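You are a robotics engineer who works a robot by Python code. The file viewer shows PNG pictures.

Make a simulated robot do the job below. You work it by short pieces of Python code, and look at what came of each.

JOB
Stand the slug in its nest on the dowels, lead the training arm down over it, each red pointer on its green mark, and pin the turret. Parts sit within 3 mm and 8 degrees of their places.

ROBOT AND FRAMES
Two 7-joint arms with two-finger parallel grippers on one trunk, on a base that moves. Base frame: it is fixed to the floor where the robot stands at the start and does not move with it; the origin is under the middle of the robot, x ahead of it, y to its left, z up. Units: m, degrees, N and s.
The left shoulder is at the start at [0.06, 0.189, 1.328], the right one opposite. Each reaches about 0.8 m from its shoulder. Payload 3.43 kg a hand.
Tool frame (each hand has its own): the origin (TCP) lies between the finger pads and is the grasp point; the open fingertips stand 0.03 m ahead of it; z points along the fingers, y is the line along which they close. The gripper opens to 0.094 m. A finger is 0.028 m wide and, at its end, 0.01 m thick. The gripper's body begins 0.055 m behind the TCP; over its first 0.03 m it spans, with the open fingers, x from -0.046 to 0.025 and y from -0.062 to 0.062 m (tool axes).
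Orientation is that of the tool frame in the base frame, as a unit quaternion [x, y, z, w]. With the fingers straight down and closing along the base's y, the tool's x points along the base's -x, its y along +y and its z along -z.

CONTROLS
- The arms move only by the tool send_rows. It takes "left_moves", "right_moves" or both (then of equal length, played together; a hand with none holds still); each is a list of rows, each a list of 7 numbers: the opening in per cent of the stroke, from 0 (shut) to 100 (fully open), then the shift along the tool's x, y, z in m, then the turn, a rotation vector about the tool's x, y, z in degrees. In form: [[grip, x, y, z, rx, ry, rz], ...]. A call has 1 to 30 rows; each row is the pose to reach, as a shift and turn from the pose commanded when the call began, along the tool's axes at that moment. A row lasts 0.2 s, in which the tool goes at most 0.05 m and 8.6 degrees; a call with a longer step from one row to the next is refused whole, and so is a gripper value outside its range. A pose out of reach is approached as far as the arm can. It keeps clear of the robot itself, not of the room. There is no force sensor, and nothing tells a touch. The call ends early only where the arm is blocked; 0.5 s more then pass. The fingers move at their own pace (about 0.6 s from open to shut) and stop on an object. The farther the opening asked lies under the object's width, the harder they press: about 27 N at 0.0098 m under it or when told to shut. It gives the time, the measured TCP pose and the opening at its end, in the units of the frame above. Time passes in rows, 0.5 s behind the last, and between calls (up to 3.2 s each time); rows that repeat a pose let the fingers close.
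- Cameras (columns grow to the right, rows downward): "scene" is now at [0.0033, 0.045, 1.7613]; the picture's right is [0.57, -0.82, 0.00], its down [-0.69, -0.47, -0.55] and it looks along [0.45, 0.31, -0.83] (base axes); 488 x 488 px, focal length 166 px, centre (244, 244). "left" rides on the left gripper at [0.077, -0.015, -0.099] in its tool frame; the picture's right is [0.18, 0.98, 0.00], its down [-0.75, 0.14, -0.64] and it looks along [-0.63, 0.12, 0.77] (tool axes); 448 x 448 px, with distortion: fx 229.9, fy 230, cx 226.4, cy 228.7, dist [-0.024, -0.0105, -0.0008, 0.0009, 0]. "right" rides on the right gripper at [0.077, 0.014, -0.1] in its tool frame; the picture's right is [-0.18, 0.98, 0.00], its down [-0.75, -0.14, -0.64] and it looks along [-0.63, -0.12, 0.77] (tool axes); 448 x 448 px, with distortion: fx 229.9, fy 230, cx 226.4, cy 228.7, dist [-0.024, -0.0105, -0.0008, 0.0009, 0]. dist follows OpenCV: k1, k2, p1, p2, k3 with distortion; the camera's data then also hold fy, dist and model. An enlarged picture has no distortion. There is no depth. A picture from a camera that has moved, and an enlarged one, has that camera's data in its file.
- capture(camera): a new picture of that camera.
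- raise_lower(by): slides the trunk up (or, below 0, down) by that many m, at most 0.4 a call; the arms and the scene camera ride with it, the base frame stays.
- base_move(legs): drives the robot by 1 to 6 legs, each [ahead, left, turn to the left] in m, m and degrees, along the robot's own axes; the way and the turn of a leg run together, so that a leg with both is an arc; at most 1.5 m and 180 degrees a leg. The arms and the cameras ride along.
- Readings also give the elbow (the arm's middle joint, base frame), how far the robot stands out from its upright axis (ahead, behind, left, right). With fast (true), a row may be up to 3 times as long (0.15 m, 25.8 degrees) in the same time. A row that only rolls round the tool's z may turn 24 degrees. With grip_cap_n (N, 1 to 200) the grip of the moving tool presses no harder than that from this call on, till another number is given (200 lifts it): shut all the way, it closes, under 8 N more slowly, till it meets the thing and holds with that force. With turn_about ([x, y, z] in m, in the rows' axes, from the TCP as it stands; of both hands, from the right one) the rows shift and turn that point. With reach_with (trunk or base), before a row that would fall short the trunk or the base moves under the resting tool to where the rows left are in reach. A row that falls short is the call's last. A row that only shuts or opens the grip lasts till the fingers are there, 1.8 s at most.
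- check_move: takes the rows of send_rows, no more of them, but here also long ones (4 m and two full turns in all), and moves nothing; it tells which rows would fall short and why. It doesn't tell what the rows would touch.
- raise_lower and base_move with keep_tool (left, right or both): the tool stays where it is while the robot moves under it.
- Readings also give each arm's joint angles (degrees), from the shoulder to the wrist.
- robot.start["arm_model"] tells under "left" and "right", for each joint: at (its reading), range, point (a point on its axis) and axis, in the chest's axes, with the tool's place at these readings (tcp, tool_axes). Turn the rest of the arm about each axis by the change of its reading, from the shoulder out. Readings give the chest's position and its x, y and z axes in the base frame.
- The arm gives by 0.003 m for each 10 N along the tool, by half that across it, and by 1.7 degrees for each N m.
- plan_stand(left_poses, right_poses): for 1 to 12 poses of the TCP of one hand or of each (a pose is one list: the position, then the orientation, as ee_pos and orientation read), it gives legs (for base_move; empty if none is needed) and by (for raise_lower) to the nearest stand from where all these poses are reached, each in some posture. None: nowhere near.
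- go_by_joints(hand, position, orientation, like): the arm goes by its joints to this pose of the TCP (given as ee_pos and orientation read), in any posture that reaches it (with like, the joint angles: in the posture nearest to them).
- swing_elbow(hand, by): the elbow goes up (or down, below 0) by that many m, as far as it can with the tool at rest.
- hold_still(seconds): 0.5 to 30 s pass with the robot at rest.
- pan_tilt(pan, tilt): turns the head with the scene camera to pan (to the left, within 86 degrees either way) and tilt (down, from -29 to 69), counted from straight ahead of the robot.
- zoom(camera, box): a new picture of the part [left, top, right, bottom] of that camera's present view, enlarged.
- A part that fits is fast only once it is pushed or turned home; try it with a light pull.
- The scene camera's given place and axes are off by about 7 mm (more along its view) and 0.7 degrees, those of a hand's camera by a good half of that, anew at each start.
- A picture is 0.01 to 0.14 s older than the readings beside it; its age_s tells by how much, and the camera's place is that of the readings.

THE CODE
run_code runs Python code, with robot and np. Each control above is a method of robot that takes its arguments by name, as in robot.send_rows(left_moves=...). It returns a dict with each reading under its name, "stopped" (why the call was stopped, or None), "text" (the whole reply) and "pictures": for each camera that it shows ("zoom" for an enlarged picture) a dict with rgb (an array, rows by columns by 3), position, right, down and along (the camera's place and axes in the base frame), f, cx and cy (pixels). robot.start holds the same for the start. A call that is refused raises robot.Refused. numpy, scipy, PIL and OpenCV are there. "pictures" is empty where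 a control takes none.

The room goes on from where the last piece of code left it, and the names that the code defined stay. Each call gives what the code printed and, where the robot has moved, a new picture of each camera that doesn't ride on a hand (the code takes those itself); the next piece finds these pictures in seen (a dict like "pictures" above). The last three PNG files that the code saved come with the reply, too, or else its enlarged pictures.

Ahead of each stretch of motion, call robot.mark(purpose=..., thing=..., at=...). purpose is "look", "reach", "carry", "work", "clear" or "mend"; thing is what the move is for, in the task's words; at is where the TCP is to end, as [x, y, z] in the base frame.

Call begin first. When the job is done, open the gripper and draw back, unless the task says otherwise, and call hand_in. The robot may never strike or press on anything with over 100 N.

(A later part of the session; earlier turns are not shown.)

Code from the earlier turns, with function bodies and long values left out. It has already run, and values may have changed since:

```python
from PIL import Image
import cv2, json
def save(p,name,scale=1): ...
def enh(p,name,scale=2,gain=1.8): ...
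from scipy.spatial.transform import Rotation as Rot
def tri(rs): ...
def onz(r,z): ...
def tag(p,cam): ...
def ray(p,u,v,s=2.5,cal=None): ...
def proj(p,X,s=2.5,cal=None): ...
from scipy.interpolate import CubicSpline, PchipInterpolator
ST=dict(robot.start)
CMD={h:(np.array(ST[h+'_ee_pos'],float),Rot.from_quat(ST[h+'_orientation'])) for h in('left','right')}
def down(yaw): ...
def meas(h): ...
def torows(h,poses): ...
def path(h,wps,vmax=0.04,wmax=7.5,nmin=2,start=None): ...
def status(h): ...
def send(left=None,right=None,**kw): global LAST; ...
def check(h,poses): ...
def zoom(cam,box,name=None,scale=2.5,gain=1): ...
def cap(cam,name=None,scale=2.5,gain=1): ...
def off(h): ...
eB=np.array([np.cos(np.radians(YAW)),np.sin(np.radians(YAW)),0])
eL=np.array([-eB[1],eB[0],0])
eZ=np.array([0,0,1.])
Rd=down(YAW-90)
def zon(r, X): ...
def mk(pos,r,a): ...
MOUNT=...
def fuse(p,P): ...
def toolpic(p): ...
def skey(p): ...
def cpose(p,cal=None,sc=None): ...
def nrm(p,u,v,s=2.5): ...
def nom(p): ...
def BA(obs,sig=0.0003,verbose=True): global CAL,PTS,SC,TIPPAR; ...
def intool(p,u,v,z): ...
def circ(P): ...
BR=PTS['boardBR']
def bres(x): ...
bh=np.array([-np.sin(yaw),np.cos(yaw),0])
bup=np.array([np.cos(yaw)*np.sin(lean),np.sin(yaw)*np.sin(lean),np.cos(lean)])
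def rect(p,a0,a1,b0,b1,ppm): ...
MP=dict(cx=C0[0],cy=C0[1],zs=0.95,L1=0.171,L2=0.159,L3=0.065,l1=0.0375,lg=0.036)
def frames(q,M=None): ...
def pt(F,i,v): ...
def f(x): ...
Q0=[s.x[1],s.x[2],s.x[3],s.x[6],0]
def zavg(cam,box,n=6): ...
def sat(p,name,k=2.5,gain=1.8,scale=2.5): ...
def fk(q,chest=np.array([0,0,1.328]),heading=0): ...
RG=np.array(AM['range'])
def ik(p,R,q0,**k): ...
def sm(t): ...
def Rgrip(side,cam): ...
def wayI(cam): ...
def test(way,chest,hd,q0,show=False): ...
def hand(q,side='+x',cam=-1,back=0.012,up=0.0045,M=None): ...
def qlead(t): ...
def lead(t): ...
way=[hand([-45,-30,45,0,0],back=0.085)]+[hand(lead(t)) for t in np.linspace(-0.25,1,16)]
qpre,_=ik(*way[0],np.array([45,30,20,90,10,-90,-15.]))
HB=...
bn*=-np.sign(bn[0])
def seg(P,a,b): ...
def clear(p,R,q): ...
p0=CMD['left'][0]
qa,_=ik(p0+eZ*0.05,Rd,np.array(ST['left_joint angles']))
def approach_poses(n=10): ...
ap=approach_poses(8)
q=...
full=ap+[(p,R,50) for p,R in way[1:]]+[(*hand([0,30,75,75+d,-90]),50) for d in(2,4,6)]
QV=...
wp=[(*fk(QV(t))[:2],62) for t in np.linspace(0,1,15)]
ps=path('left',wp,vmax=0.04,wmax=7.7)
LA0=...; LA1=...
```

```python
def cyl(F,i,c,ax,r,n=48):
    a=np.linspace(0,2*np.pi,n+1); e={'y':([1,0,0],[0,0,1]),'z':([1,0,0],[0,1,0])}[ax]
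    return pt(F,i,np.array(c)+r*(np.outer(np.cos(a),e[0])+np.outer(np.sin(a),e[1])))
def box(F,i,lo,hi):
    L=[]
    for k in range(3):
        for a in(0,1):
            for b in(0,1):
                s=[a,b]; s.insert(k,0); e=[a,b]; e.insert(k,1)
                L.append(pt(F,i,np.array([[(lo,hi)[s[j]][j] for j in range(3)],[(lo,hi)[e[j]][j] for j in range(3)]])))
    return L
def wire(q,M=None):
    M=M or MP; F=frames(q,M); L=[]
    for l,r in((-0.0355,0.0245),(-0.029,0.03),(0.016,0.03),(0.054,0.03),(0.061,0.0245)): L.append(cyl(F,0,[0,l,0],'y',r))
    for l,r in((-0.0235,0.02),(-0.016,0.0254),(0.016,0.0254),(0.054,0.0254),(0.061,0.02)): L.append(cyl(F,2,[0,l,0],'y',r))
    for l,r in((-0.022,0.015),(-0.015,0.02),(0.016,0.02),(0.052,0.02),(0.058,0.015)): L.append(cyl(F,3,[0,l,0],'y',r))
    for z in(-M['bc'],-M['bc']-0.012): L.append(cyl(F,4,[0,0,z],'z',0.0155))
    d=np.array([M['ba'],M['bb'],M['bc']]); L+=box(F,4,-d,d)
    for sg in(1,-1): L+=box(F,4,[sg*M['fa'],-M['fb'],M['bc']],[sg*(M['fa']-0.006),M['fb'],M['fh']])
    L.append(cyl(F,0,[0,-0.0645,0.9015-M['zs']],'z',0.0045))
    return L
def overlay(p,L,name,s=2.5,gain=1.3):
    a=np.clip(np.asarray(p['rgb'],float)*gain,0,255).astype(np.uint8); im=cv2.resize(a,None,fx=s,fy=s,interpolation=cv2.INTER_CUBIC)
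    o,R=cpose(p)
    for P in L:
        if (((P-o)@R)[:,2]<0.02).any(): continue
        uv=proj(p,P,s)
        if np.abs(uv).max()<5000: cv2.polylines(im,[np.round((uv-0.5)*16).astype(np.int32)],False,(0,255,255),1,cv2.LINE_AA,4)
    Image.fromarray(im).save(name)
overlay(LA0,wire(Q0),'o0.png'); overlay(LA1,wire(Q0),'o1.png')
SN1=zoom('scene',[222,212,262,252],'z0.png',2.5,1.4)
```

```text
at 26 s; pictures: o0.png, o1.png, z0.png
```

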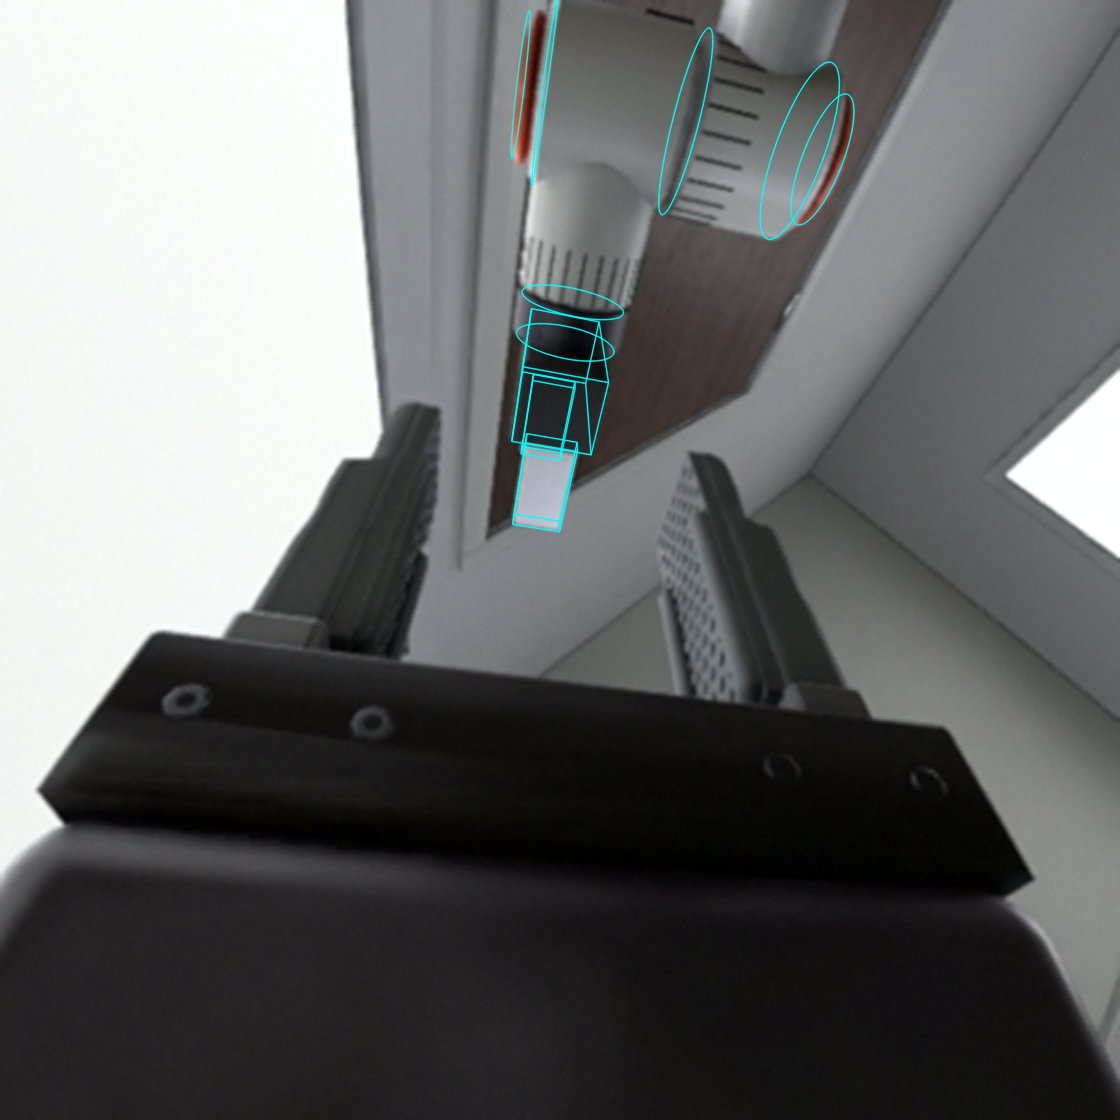

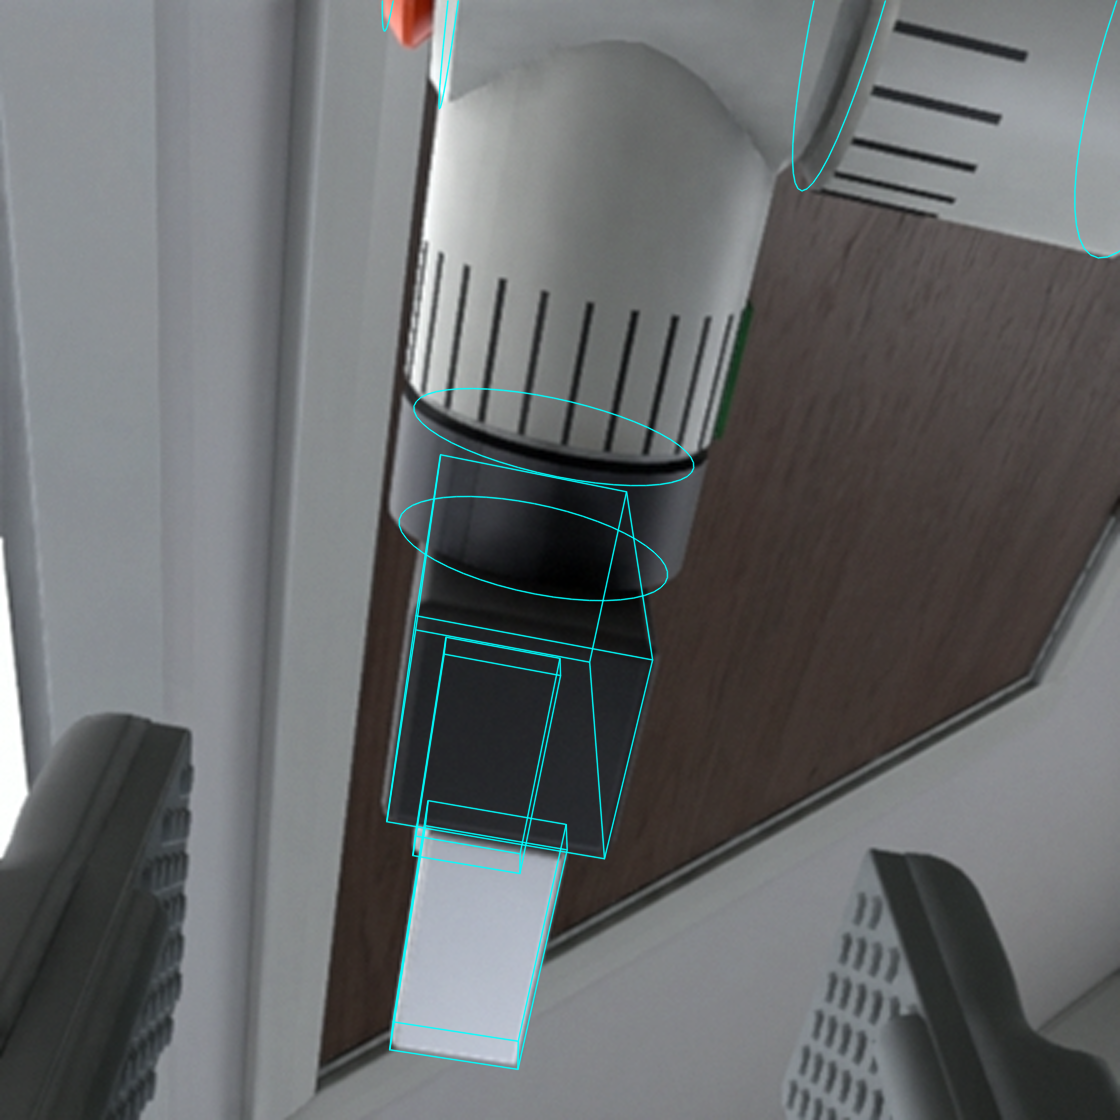

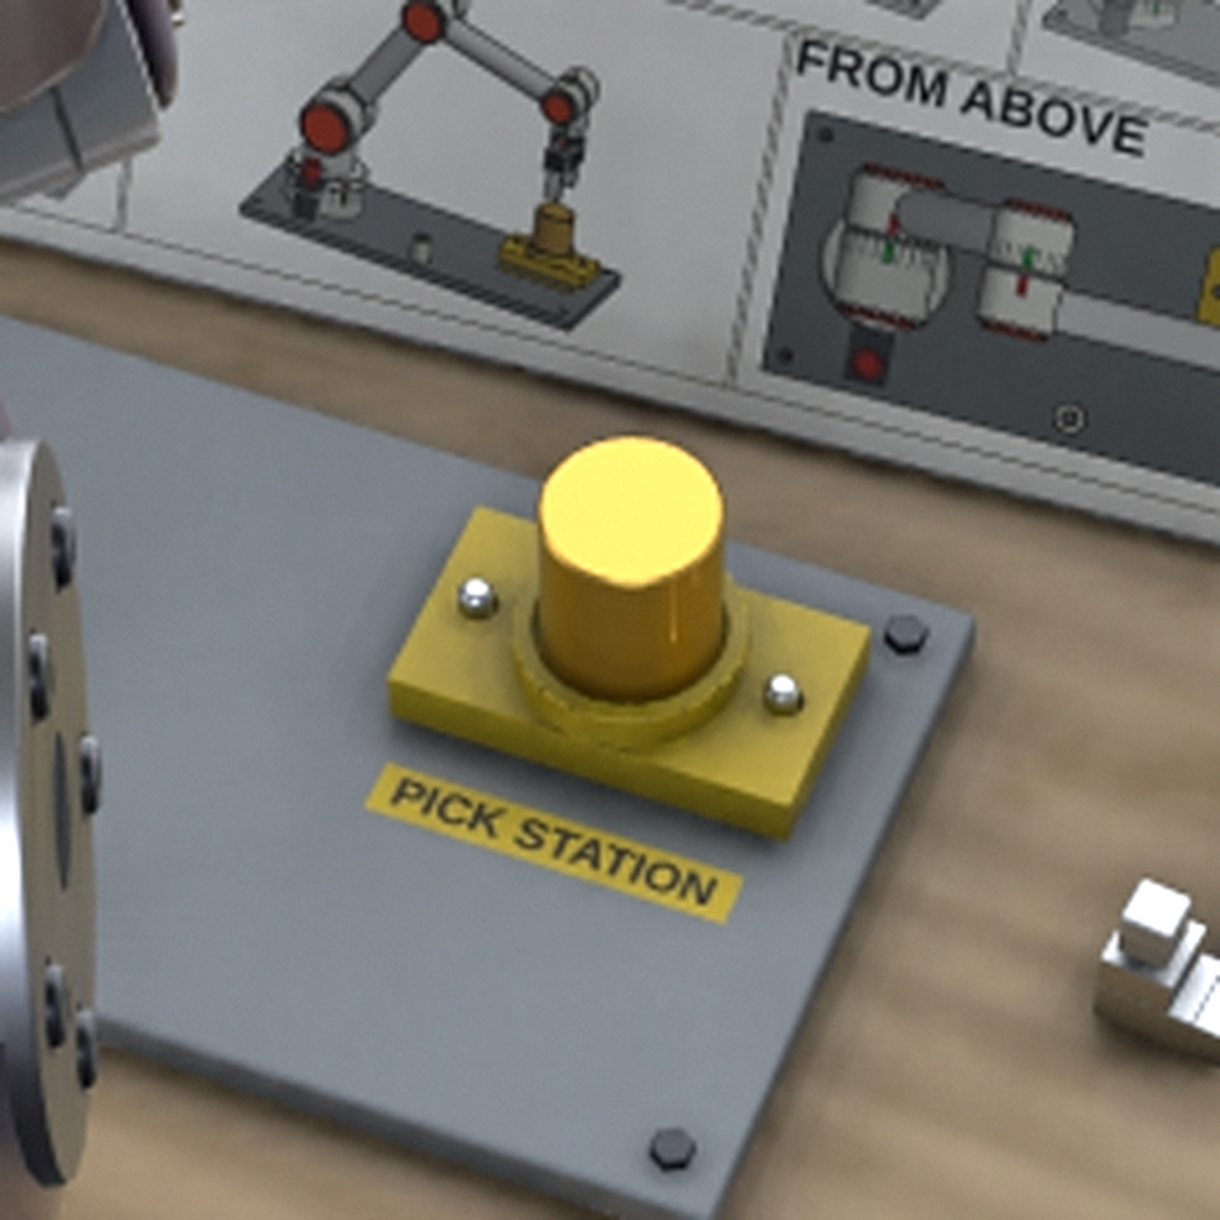

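```python
AMS=robot.start['arm_model']
def fk(q,chest=np.array([0,0,1.328]),heading=0,h='left'):
    AM=AMS[h]; R=np.eye(3);t=np.zeros(3);P=[]
    Rs=Rot.from_rotvec(np.array(AM['axis'])*np.radians(np.array(q)-AM['at'])[:,None]).as_matrix()
    for i in range(7):
        p=np.array(AM['point'][i]); P.append(R@p+t); t=t+R@(p-Rs[i]@p);R=R@Rs[i]
    H=Rot.from_euler('z',heading,degrees=True)
    return H.apply(R@np.array(AM['tcp'])+t)+chest,H*Rot.from_matrix(R@np.array(AM['tool_axes']).T),H.apply(np.array(P))+chest
def test(way,chest,hd,q0,show=False,h='left'):
    q=np.array(q0,float); worst=0; mg=999; rmax=0
    for p,R in way:
        q,e=ik(p,R,q,chest=np.array(chest),heading=hd,h=h); worst=max(worst,e); mg=min(mg,np.min(np.minimum(q-RG[:,0],RG[:,1]-q)[[0,4,5,6]]))
        P=fk(q,np.array(chest),hd,h)[2]; rr=np.linalg.norm(P[5]-P[1]); rmax=max(rmax,rr)
        if show: print(p,np.round(q),round(e,1),round(rr,3))
        if e>30 and not show: break
    return round(float(worst),1),round(mg),round(float(rmax),3)
def ql(t,q4h): return [-45+45*sm((t-0.25)/0.65),-30+60*t,45+30*t,q4h*t,0]
def way1(q4h): return [hand(ql(0,0),'-y',-1,0.075,0)]+[hand(ql(t,q4h),'-y',-1,0.008,0) for t in np.linspace(0,1,6)]+[hand(ql(1,q4h),'-y',-1,0.07,0)]
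def way2(q4h,cam): return [hand([0,30,75,q4h,0],'-x',cam,0.075)]+[hand([0,30,75,q4h+(75-q4h)*sm((r-30)/90),min(r,90)],'-x',cam) for r in(0,20,40,60,75,90,105,120)]
for sh,fw in((0.3,0.04),(0.38,0.04)):
  ch=eL*sh+eB*fw+eZ*1.328
  for q4h in(0,25,50):
    print(sh,fw,q4h,'L',test(way1(q4h),ch,13,[20,40,15,85,-70,-75,20]))
    for cam in(-1,1):
        for q0 in([-10,60,10,60,0,40,100*cam*-1],[-10,60,10,60,0,40,100*cam],[0,60,10,60,120,-50,-30],[0,60,10,60,-120,-50,30],[0,60,10,60,120,-50,150],[0,60,10,60,-120,-50,-150]):
            t=test(way2(q4h,cam),ch,13,q0,h='right')
            if t[0]<10: print('   R',cam,q0,t)
```

```text
0.3 0.04 0 L (0.0, 24, 0.505)
   R 1 [0, 60, 10, 60, -120, -50, 30] (0.1, 2, 0.54)
0.3 0.04 25 L (0.0, 23, 0.514)
   R 1 [-10, 60, 10, 60, 0, 40, 100] (0.0, 30, 0.554)
   R 1 [0, 60, 10, 60, -120, -50, 30] (0.0, 30, 0.554)
0.3 0.04 50 L (0.0, 9, 0.514)
   R 1 [-10, 60, 10, 60, 0, 40, 100] (0.1, 32, 0.588)
   R 1 [0, 60, 10, 60, -120, -50, 30] (0.0, 32, 0.588)
0.38 0.04 0 L (0.0, 29, 0.552)
   R 1 [0, 60, 10, 60, -120, -50, 30] (0.1, 2, 0.539)
0.38 0.04 25 L (0.0, 21, 0.558)
   R 1 [-10, 60, 10, 60, 0, 40, 100] (0.0, 25, 0.562)
   R 1 [0, 60, 10, 60, -120, -50, 30] (0.0, 25, 0.562)
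0.38 0.04 50 L (0.1, 0, 0.554)
at 26 s; pictures: none, as the robot has not moved
```

```python
ch=eL*0.32+eB*0.04+eZ*1.328
print('L'); test([way[0]],ch,13,[-20,40,25,85,60,-90,-25],True); test(way1(15),ch,13,[20,40,15,85,-70,-75,20],True)
for cam in(1,-1):
    print('R',cam); test(way2(15,cam),ch,13,[-10,60,10,60,0,40,100*cam],True,h='right')
def tilt(yaw,t): return down(yaw)*Rot.from_euler('y',-t,degrees=True)
print(tilt(13,30).apply([0,0,1]))
pin=PTS['pintop']; sk=PTS['socket']
print('pin'); test([(pin+eZ*0.08,tilt(13,30)),(pin,tilt(13,30)),(sk+eZ*0.09,tilt(13,30)),(sk+eZ*0.04,tilt(13,30))],ch,13,[0,60,10,60,0,-10,0],True)
```

```text
L
[0.4603 0.5789 1.3061] [-29.  36.  29.  92.  70. -98. -22.] 0.0 0.396
[0.4405 0.6892 1.3237] [ 32.  32.  19.  97. -78. -83.  16.] 0.0 0.4
[0.4974 0.6538 1.3237] [ 23.  35.  18.  92. -71. -78.  18.] 0.0 0.421
[0.4442 0.5681 1.3069] [ 16.  22.  29. 109. -62. -80. -18.] 0.0 0.331
[0.4138 0.4864 1.2624] [  0.  19.  41. 117. -39. -88. -55.] 0.0 0.263
[0.4603 0.4102 1.1957] [-30.  34.  41. 104.  10. -90. -78.] 0.0 0.316
[0.5378 0.3755 1.1141] [ -40.   62.   27.   77.   38.  -79. -107.] 0.0 0.451
[0.5555 0.3615 1.026 ] [ -41.   85.   18.   58.   43.  -76. -133.] 0.0 0.522
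[0.4951 0.3474 1.026 ] [ -48.   79.   24.   67.   48.  -84. -127.] 0.0 0.486
R 1
[0.5727 0.323  1.0887] [   5.   67.    3.   61. -144.  -58.   63.] 0.0 0.538
[0.5655 0.3537 1.0342] [   2.   74.    4.   57. -142.  -54.   63.] 0.0 0.546
[0.5614 0.3531 1.0336] [   1.   52.   31.   65. -107.  -30.   30.] 0.0 0.476
[0.5574 0.3544 1.0293] [ -1.  35.  71.  46. -57. -28. -14.] 0.0 0.427
[0.5522 0.3651 1.012 ] [ -5.  43.  80.  37. -22. -51. -33.] 0.0 0.424
[0.5472 0.3809 0.998 ] [-13.  58.  78.  28.  -1. -66. -29.] 0.0 0.449
[0.5423 0.4004 0.9891] [-24.  71.  69.  21.  25. -73. -23.] 0.0 0.483
[0.539  0.4142 0.9866] [-26.  73.  68.  18.  27. -72. -14.] 0.0 0.489
[0.5377 0.4199 0.9864] [-27.  74.  68.  18.  28. -71. -10.] 0.0 0.491
R -1
[0.5727 0.323  1.0887] [   5.   67.    2.   61. -144.  -58. -117.] 0.0 0.538
[0.5655 0.3537 1.0342] [   2.   74.    3.   57. -142.  -54. -117.] 0.0 0.546
[0.5614 0.3531 1.0336] [   1.   52.   31.   66. -107.  -30. -151.] 0.0 0.476
[0.5574 0.3544 1.0293] [  -1.   31.   92.   18.  -77.  -24. -172.] 0.1 0.427
[0.5522 0.3651 1.012 ] [  -0.   44.   95.    2.  -61.  -33. -172.] 43.5 0.442
[0.5472 0.3809 0.998 ] [  -2.   51.   94.    2.  -39.  -44. -172.] 70.2 0.445
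[0.5423 0.4004 0.9891] [ -11.   67.   86.    2.   -7.  -60. -172.] 80.8 0.467
[0.539  0.4142 0.9866] [ -25.  102.  -12.   92.   24.  -91. -172.] 36.4 0.478
[0.5377 0.4199 0.9864] [ -26.  102.  -12.   91.   25.  -90. -172.] 24.2 0.483
[ 0.4872  0.1125 -0.866 ]
pin
[0.4267 0.506  0.9915] [-19.  50.  27.  97.  23. -24.  -5.] 0.0 0.382
[0.4267 0.506  0.9115] [-19.  64.  28.  86.  20. -28.  -2.] 0.0 0.422
[0.398  0.632  0.9847] [  3.  50.  28.  99.  -4. -27.   0.] 0.0 0.37
[0.398  0.632  0.9347] [  3.  59.  29.  92.  -3. -30.   0.] 0.0 0.395
at 26 s; pictures: none, as the robot has not moved
```

```python
def ql(t,q4h): return [-45+45*sm((t-0.2)/0.55),-30+60*t,45+30*t,q4h*t,0]
def q2(r,q4h): return [0,30,75,q4h+(75-q4h)*sm((r-30)/70),min(r,90)]
def way2(q4h,cam=1): return [hand([0,30,75,q4h,0],'-x',cam,0.07)]+[hand(q2(r,q4h),'-x',cam) for r in(0,20,40,60,80,100)]
for sh,fw,hd in((0.26,0.04,25),(0.30,0.04,25),(0.28,0.06,18),(0.26,0.02,30)):
  ch=eL*sh+eB*fw+eZ*1.328
  for q4h in(35,50):
    print(sh,fw,hd,q4h,'L',test(way1(q4h),ch,hd,[10,40,15,85,-70,-75,20]),'R',test(way2(q4h),ch,hd,[10,60,10,60,-120,-60,30],h='right'))
ch=eL*0.28+eB*0.04+eZ*1.328; hd=25
test(way1(45),ch,hd,[10,40,15,85,-70,-75,20],True); print(); test(way2(45),ch,hd,[10,60,10,60,-120,-60,30],True,h='right')
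```

```text
0.26 0.04 25 35 L (0.0, 23, 0.527) R (0.0, 30, 0.528)
0.26 0.04 25 50 L (0.0, 9, 0.527) R (0.0, 27, 0.552)
0.3 0.04 25 35 L (0.0, 18, 0.544) R (0.0, 27, 0.53)
0.3 0.04 25 50 L (0.0, 5, 0.543) R (0.0, 24, 0.555)
0.28 0.06 18 35 L (0.0, 25, 0.505) R (0.0, 29, 0.53)
0.28 0.06 18 50 L (0.0, 11, 0.505) R (0.0, 27, 0.554)
0.26 0.02 30 35 L (0.0, 19, 0.553) R (0.0, 30, 0.533)
0.26 0.02 30 50 L (0.0, 5, 0.553) R (0.0, 27, 0.557)
[0.4405 0.6892 1.3237] [ 20.  40.  15.  85. -80. -82.  24.] 0.0 0.451
[0.4974 0.6538 1.3237] [ 12.  44.  13.  80. -74. -76.  26.] 0.0 0.471
[0.4411 0.5632 1.3023] [  7.  29.  26. 100. -66. -79. -19.] 0.0 0.374
[0.4328 0.4753 1.2493] [-13.  25.  38. 109. -31. -83. -65.] 0.0 0.306
[0.5083 0.4138 1.1737] [-38.  47.  32.  90.  18. -80. -99.] 0.0 0.395
[0.5488 0.3899 1.0868] [ -43.   71.   22.   69.   33.  -75. -132.] 0.0 0.486
[0.5496 0.3866 1.0003] [ -44.   92.   15.   54.   34.  -74. -160.] 0.0 0.535
[0.4892 0.3725 1.0003] [ -49.   85.   23.   65.   37.  -83. -155.] 0.0 0.496

[0.5717 0.3272 1.0314] [  23.   78.   11.   55. -117.  -72.   38.] 0.0 0.539
[0.5603 0.3761 1.0024] [  17.   82.   11.   52. -112.  -68.   38.] 0.0 0.544
[0.5561 0.3758 1.0021] [ 16.  67.  28.  67. -82. -58.  10.] 0.0 0.48
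[0.5518 0.3784 0.9997] [ 12.  62.  39.  72. -49. -64. -14.] 0.0 0.436
[0.5459 0.392  0.992 ] [  2.  68.  44.  69. -19. -82. -16.] 0.0 0.435
[0.5401 0.4104 0.987 ] [-14.  76.  43.  61.  16. -89.  -6.] 0.0 0.459
[0.5377 0.4199 0.9864] [-21.  78.  41.  57.  33. -87.  -2.] 0.0 0.476
at 26 s; pictures: none, as the robot has not moved
```

```python
BT=np.array([-0.02,0.285,0]); HD=20; HB20=Rot.from_euler('z',HD,degrees=True); Q4H=45
def torobot(p,R): return HB20.inv().apply(p-BT),HB20.inv()*R
pg,Rg=hand(ql(0,0),'-y',-1,0.075,0)
Lready=(np.array([0.335,0.66,1.32]),Rg)
pr,Rr=hand([0,30,75,Q4H,0],'-x',1,0.16); Rready=(pr+np.array([-0.035,-0.005,0.045]),Rr)
Lr=torobot(*Lready); Rr_=torobot(*Rready); print(Lr[0],Rr_[0])
qL0=np.array(ST['left_joint angles']); qR0=np.array(ST['right_joint angles'])
qL1,e=ik(*Lr,np.array([30,30,25,100,-80,-85,20.])); print(qL1,e)
qR1,e=ik(*Rr_,np.array([22,60,10,65,-117,-72,40.]),h='right'); print(qR1,e)
N=26; w=np.minimum(1,np.minimum(np.arange(1,N+1),np.arange(N,0,-1))/2.5); T=np.cumsum(w)/w.sum()
QR=PchipInterpolator([0,0.36,1],[qR0,[-15,30,18,100,-2,-32,35],qR1])
QL=PchipInterpolator([0,0.3,1],[qL0,(qL0*0.75+qL1*0.25)+[-3,-6,0,8,5,0,0],qL1])
def fix(Q,h,end):
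    a=CMD[h]; s=fk(Q(0),h=h); e=fk(Q(1),h=h); out=[]
    for t in T:
        p,R,_=fk(Q(t),h=h)
        out.append((p+(a[0]-s[0])*(1-t)+(end[0]-e[0])*t, Rot.from_rotvec((a[1]*s[1].inv()).as_rotvec()*(1-t)+(end[1]*e[1].inv()).as_rotvec()*t)*R))
    return out
PL=fix(QL,'left',Lr); PR=fix(QR,'right',Rr_)
def steps(h,P):
    Q=[CMD[h]]+list(P); return max(np.linalg.norm(b[0]-a[0]) for a,b in zip(Q,Q[1:])),max(np.degrees((a[1].inv()*b[1]).magnitude()) for a,b in zip(Q,Q[1:]))
print(steps('left',PL),steps('right',PR))
def body(q,h,ch=np.array([0,0,1.328]),hd=0):
    p,R,P=fk(q,ch,hd,h); K=[P[1],P[2],P[3],P[5],p]
    return np.concatenate([np.linspace(a,b,6) for a,b in zip(K,K[1:])]+[[p+R.apply([0.05,0,-0.1])]])
def gap(A,B): return np.linalg.norm(A[:,None]-B[None],axis=2).min()
def dblock(p,R,q): return round(np.linalg.norm(p+R.apply(HB)-frames(q)[4][0],axis=1).min(),3)
for i in range(0,N,2): print(PL[i][0],clear(*PL[i],Q0)[1],dblock(*PL[i],Q0),PR[i][0],clear(*PR[i],Q0),round(gap(body(QL(T[i]),'left'),body(QR(T[i]),'right')),3))
v=Rot.from_euler('z',-HD/2,degrees=True).apply(BT)/np.sinc(np.radians(HD/2)/np.pi); print(v)
for t in np.linspace(0.3,1,8):
    H=Rot.from_euler('z',HD*t,degrees=True); b=Rot.from_euler('z',HD*t/2,degrees=True).apply(v*t)*np.sinc(np.radians(HD*t/2)/np.pi)
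    print([(clear(H.apply(Lr[0])+bb,H*Lr[1],Q0)[1],dblock(H.apply(Lr[0])+bb,H*Lr[1],Q0),clear(H.apply(Rr_[0])+bb,H*Rr_[1],Q0)[0]) for bb in(b,v*t)])
SK=zoom('scene',[270,200,488,418],'z0.png',2.5,1.3)
```

```text
[0.4618 0.231  1.32  ] [ 0.5265 -0.2329  1.1214]
[ 36.6056  22.1533  27.2413 106.7065 -88.5821 -89.4081   8.9765] 0.0025574772411342626
[  26.0837   61.6035   12.3556   67.6656 -123.222   -77.5317   36.9317] 0.001040331918255579
(np.float64(0.018762163329271452), np.float64(5.855600317767393)) (np.float64(0.04725448731372131), np.float64(10.164073410131566))
[0.463  0.5739 1.3088] 0.065 0.07 [0.3003 0.0455 1.143 ] (np.float64(0.479), np.float64(0.559), np.float64(1.111)) 0.254
[0.4747 0.5499 1.3212] 0.08 0.064 [0.3811 0.0578 1.1538] (np.float64(0.415), np.float64(0.541), np.float64(1.112)) 0.299
[0.487  0.5215 1.3336] 0.099 0.076 [0.4684 0.05   1.1788] (np.float64(0.36), np.float64(0.539), np.float64(1.131)) 0.331
[0.499  0.494  1.3429] 0.117 0.099 [0.544  0.0218 1.2101] (np.float64(0.325), np.float64(0.559), np.float64(1.161)) 0.361
[0.5115 0.4695 1.3476] 0.136 0.125 [ 0.6027 -0.0207  1.2392] (np.float64(0.303), np.float64(0.603), np.float64(1.192)) 0.374
[0.5226 0.4429 1.3509] 0.162 0.156 [ 0.6453 -0.0686  1.2615] (np.float64(0.287), np.float64(0.65), np.float64(1.198)) 0.376
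[0.531  0.4134 1.3533] 0.186 0.183 [ 0.675  -0.1097  1.2821] (np.float64(0.28), np.float64(0.693), np.float64(1.198)) 0.377
[0.5353 0.3814 1.3541] 0.203 0.202 [ 0.6916 -0.1388  1.2967] (np.float64(0.279), np.float64(0.728), np.float64(1.197)) 0.378
[0.5345 0.3482 1.353 ] 0.223 0.225 [ 0.6938 -0.1553  1.2992] (np.float64(0.279), np.float64(0.752), np.float64(1.192)) 0.378
[0.5277 0.3148 1.3494] 0.247 0.25 [ 0.68   -0.1631  1.2837] (np.float64(0.281), np.float64(0.754), np.float64(1.18)) 0.378
[0.5141 0.2832 1.343 ] 0.272 0.277 [ 0.6483 -0.1707  1.2474] (np.float64(0.286), np.float64(0.757), np.float64(1.157)) 0.378
[0.4933 0.2551 1.3337] 0.296 0.302 [ 0.5985 -0.1889  1.1927] (np.float64(0.3), np.float64(0.777), np.float64(1.123)) 0.378
[0.4682 0.2347 1.3227] 0.317 0.324 [ 0.5406 -0.2226  1.1346] (np.float64(0.323), np.float64(0.812), np.float64(1.091)) 0.378
[0.0299 0.2856 0.    ]
[(np.float64(0.202), np.float64(0.201), np.float64(0.275)), (np.float64(0.201), np.float64(0.201), np.float64(0.271))]
[(np.float64(0.17), np.float64(0.165), np.float64(0.259)), (np.float64(0.167), np.float64(0.162), np.float64(0.253))]
[(np.float64(0.143), np.float64(0.136), np.float64(0.245)), (np.float64(0.137), np.float64(0.129), np.float64(0.235))]
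[(np.float64(0.117), np.float64(0.12), np.float64(0.232)), (np.float64(0.109), np.float64(0.105), np.float64(0.217))]
[(np.float64(0.099), np.float64(0.111), np.float64(0.22)), (np.float64(0.084), np.float64(0.098), np.float64(0.2))]
[(np.float64(0.099), np.float64(0.093), np.float64(0.21)), (np.float64(0.073), np.float64(0.068), np.float64(0.184))]
[(np.float64(0.08), np.float64(0.098), np.float64(0.202)), (np.float64(0.062), np.float64(0.057), np.float64(0.168))]
[(np.float64(0.082), np.float64(0.123), np.float64(0.194)), (np.float64(0.05), np.float64(0.077), np.float64(0.153))]
at 26 s; pictures: z0.png
```

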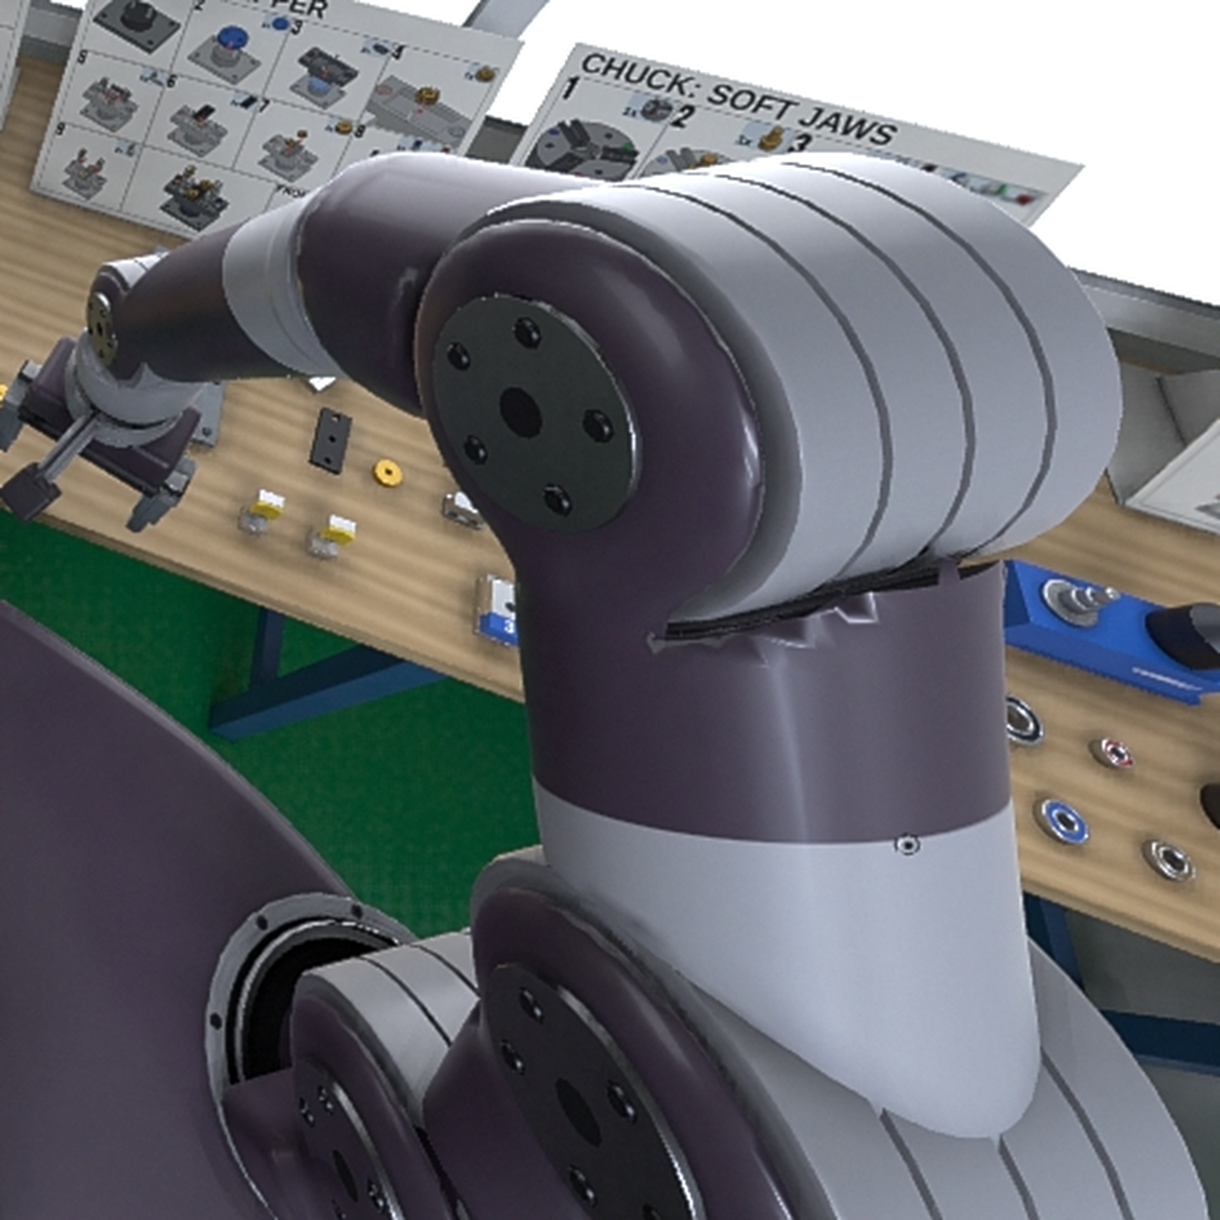

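```python
for frac,j5 in((0.25,-25),(0.27,-15),(0.3,-8)):
    N=24; w=np.minimum(1,np.minimum(np.arange(1,N+1),np.arange(N,0,-1))/2.5); T=np.cumsum(w)/w.sum()
    mid=qR0+(qR1-qR0)*frac; mid[1]-=4; mid[3]+=4; mid[4]=j5; mid[5]=-6; mid[6]=qR0[6]-8+(-25-j5)*0.3
    QR=PchipInterpolator([0,frac,1],[qR0,mid,qR1])
    PL=fix(QL,'left',Lr); PR=fix(QR,'right',Rr_)
    print(steps('left',PL),steps('right',PR),np.array([p for p,R in PR[::4]]))
    r=robot.check_move(left_moves=torows('left',[(p,R,62+26*t) for (p,R),t in zip(PL,T)]),right_moves=torows('right',[(p,R,100-38*t) for (p,R),t in zip(PR,T)])); print(r['text'])
    if 'every row' in r['text']: break
```

```text
(np.float64(0.020354885547982527), np.float64(6.35809238250043)) (np.float64(0.03640189283190833), np.float64(7.007613735472228)) [[ 0.298   0.0419  1.1425]
 [ 0.4313  0.0441  1.1592]
 [ 0.5375  0.0222  1.1888]
 [ 0.5977 -0.0196  1.2086]
 [ 0.6076 -0.0832  1.1996]
 [ 0.5683 -0.1727  1.1564]]
every row is in reach
at 26 s; pictures: scene
```

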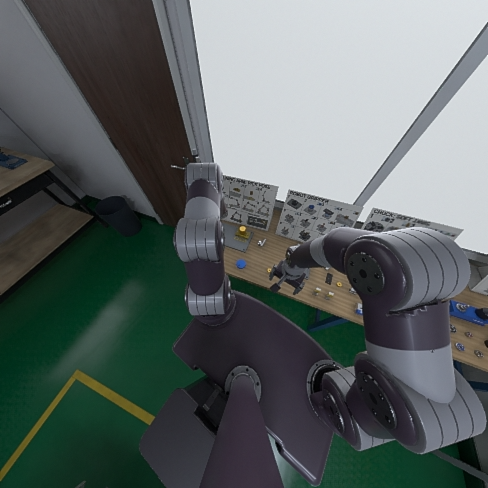

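```python
robot.mark(purpose='reach',thing='training arm',at=[float(x) for x in hand(ql(0,0),'-y',-1,0.008,0)[0]])
send(left=[(p,R,62+26*t) for (p,R),t in zip(PL,T)],right=[(p,R,100-38*t) for (p,R),t in zip(PR,T)])
print(ST['stands out'])
```

```text
left pos [0.4619 0.2317 1.3197] err mm [ 0.1  0.7 -0.3] rot err [ 0.27 -0.17  0.09] w 0.0825 j [36.8, 14.6, 39.1, 100.1, -88.7, -89.3, 10.7] elbow [0.2114, 0.3037, 1.5498]
right pos [ 0.5256 -0.2353  1.1213] err mm [-0.9 -2.4 -0.1] rot err [ 0.23  0.3  -0.18] w 0.059 j [26.7, 63.5, 7.5, 71.7, -123.2, -77.5, 36.0] elbow [0.3293, -0.3265, 1.4203]
t 31.8 stopped None chest [0.0021, -0.0004, 1.3294]
[0.571, 0.23, 0.45, 0.466]
at 32 s; pictures: scene
```

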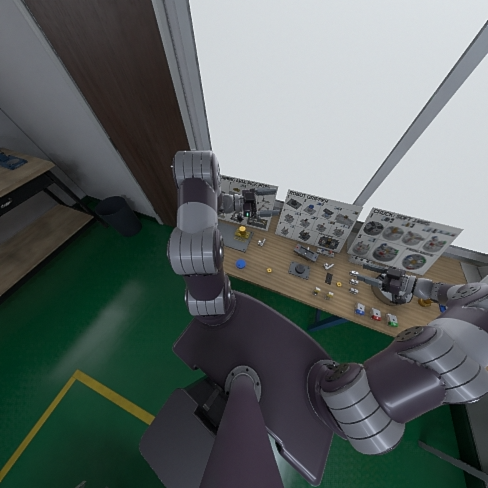

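```python
PR0=meas('right'); RA0=fuse(cap('right'),PR0)
B0=np.array(ST['robot x, y, heading'])
r=robot.base_move(legs=[[0.03,0.2856,20]]); ST.update(r); print(r['text'])
B1=np.array(ST['robot x, y, heading'])
H=Rot.from_euler('z',B1[2]-B0[2],degrees=True)
for h in('left','right'):
    CMD[h]=(H.apply(CMD[h][0]-np.r_[B0[:2],0])+np.r_[B1[:2],0],H*CMD[h][1]); status(h)
PB0=meas('left'); LB0=fuse(cap('left','l.png',2.5,1.3),PB0)
PR1=meas('right'); RB0=fuse(cap('right','r.png',2.5,1.3),PR1)
```

```text
time_s: 34.4
left_ee_pos: [0.3353, 0.6558, 1.321]
left_orientation: [0.284, 0.648, -0.101, 0.699]
left_gripper_width: 0.0825
left_joint angles: [36.8, 14.5, 39.1, 100.2, -88.6, -89.3, 10.8]
left_elbow: [0.0761, 0.6382, 1.547]
right_ee_pos: [0.5552, 0.2399, 1.1213]
right_orientation: [0.675, -0.541, -0.393, -0.312]
right_gripper_width: 0.059
right_joint angles: [26.7, 63.4, 7.5, 71.7, -123.2, -77.4, 36.0]
right_elbow: [0.4023, 0.0894, 1.4175]
trunk travel left (down, up): [-0.901, 0.089]
robot x, y, heading: [-0.0192, 0.2869, 19.9]
stands out: [0.571, 0.25, 0.449, 0.466]
chest position: [-0.0166, 0.2833, 1.3287]
chest axes: [[0.9404, 0.3402, -0.0018], [-0.3402, 0.9404, 0.0002], [0.0017, 0.0004, 1.0]]
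head pan, tilt: [34.6, 56.5]
left pos [0.3353 0.6558 1.321 ] err mm [-0.9 -8.6  1. ] rot err [ 0.43 -0.15 -0.04] w 0.0825 j [36.8, 14.5, 39.1, 100.2, -88.6, -89.3, 10.8] elbow [0.0761, 0.6382, 1.547]
right pos [0.5552 0.2399 1.1213] err mm [ -0.4 -10.7  -0.1] rot err [ 0.18  0.28 -0.44] w 0.059 j [26.7, 63.4, 7.5, 71.7, -123.2, -77.4, 36.0] elbow [0.4023, 0.0894, 1.4175]
at 34 s; pictures: scene, l.png, r.png
```

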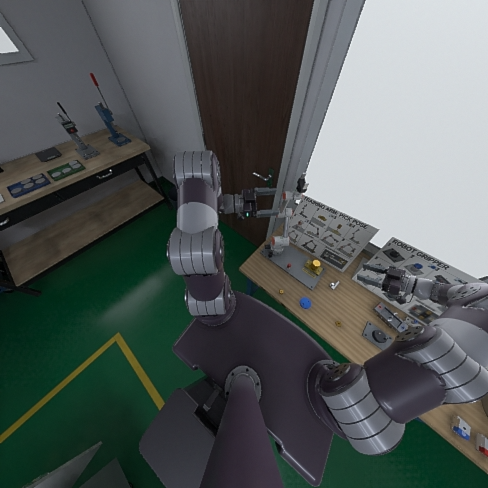

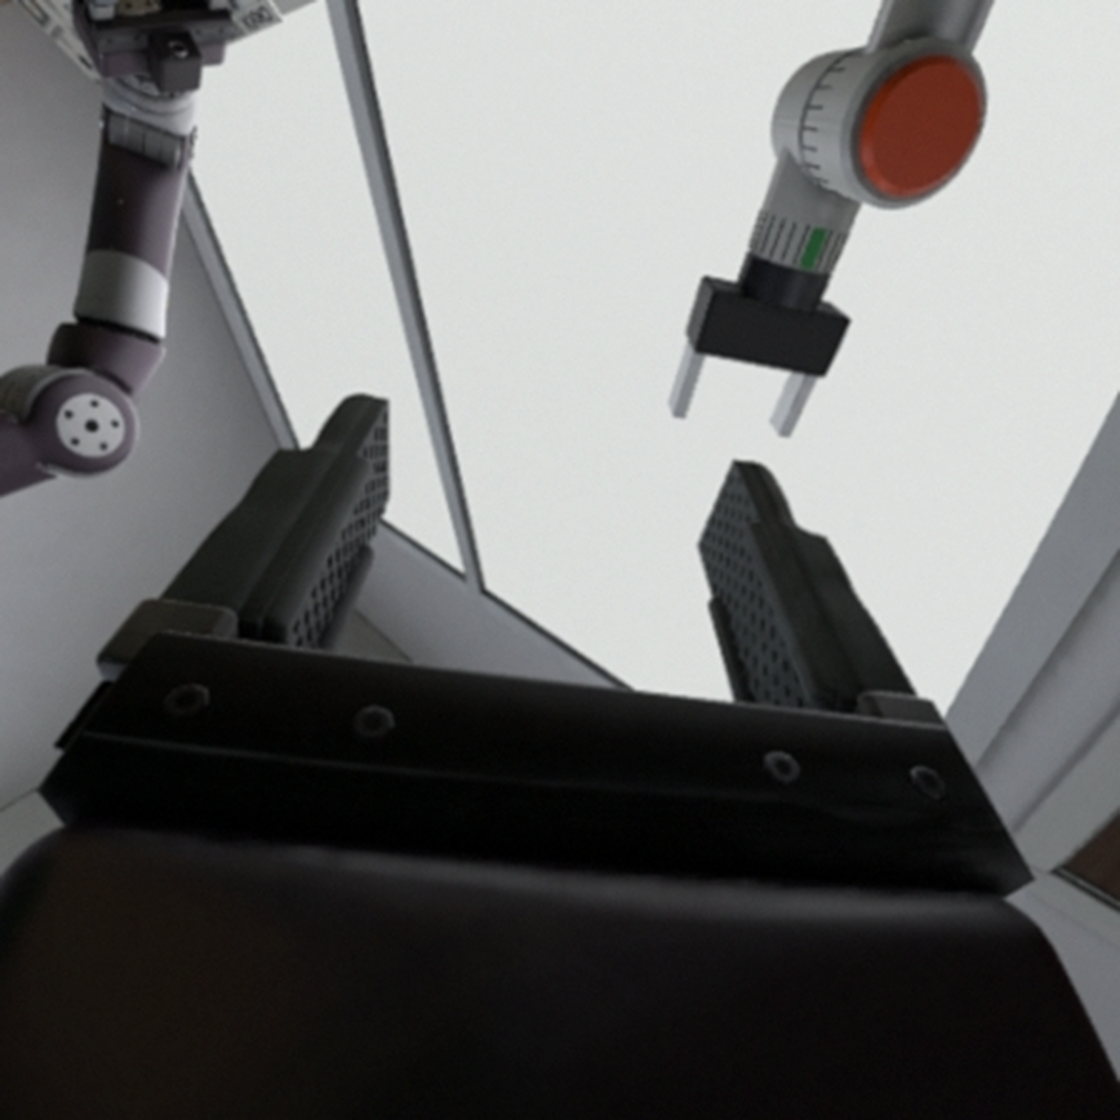

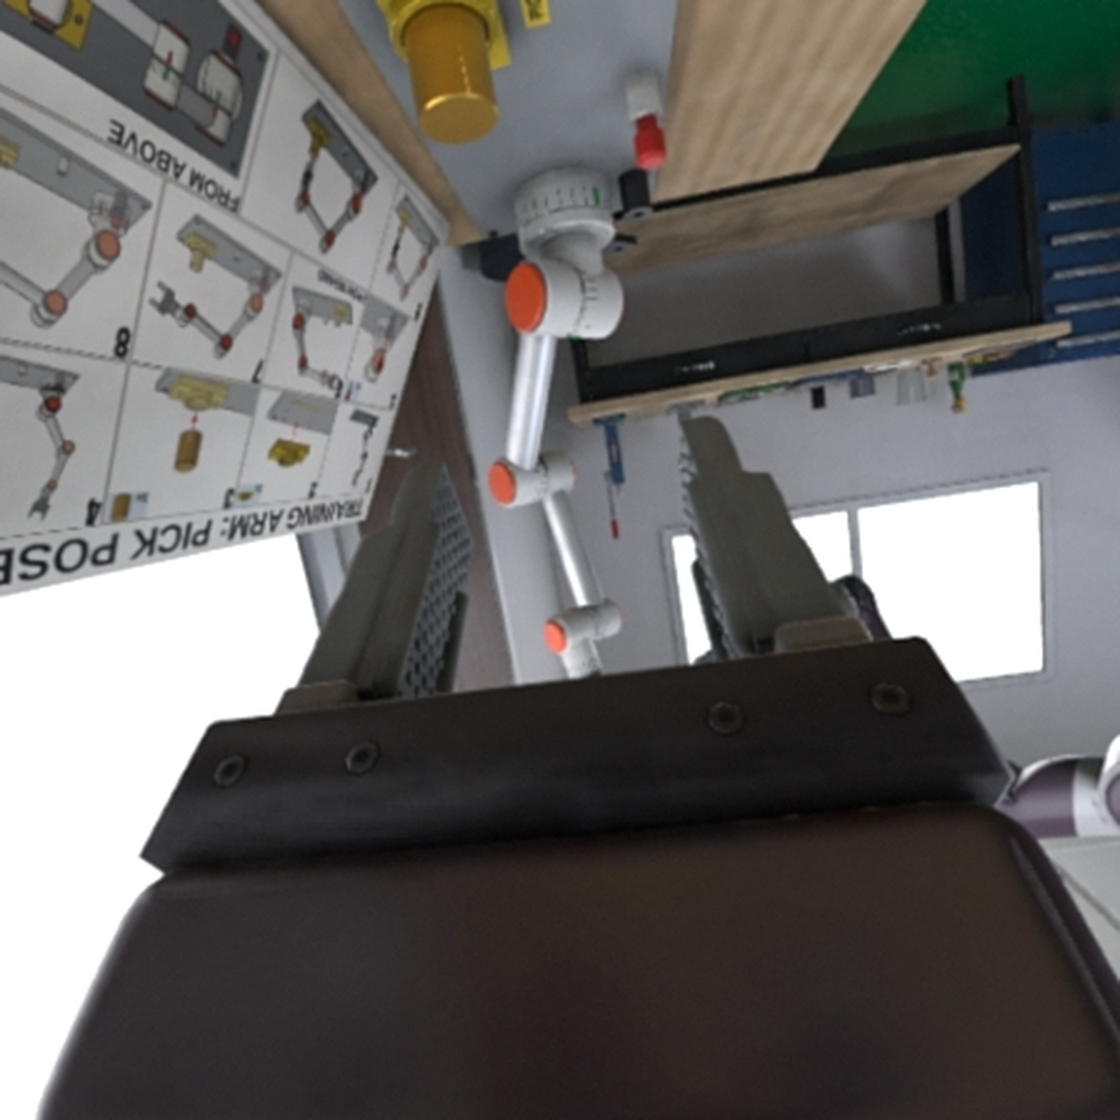

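```python
def tcp_from_cam(p):
    mp,mR=MOUNT[p['cam']]; o,R=nom(p); Rt=Rot.from_matrix(R@mR.T); return o-Rt.apply(mp),Rt
for h,p in(('left',LB0),('right',RB0)):
    a,b=tcp_from_cam(p); print(h,a,meas(h)[0],np.degrees((b*CMD[h][1].inv()).as_rotvec())); CMD[h]=(a,Rot.concatenate([b,b,CMD[h][1]]).mean())
LB1=fuse(zoom('left',[240,10,410,180],None),PB0); overlay(LB1,wire(Q0),'o0.png',gain=1.6)
RB1=fuse(zoom('right',[130,10,370,250],None),PR1); overlay(RB1,wire(Q0),'o1.png')
SB0=zoom('scene',[235,165,345,275],None); overlay(SB0,wire(Q0),'o2.png')
```

```text
left [0.3349 0.6559 1.3212] [0.3353 0.6558 1.321 ] [ 0.3646 -0.1225  0.0087]
right [0.555  0.2399 1.1214] [0.5552 0.2399 1.1213] [ 0.1191  0.3322 -0.3808]
at 34 s; pictures: o0.png, o1.png, o2.png
```

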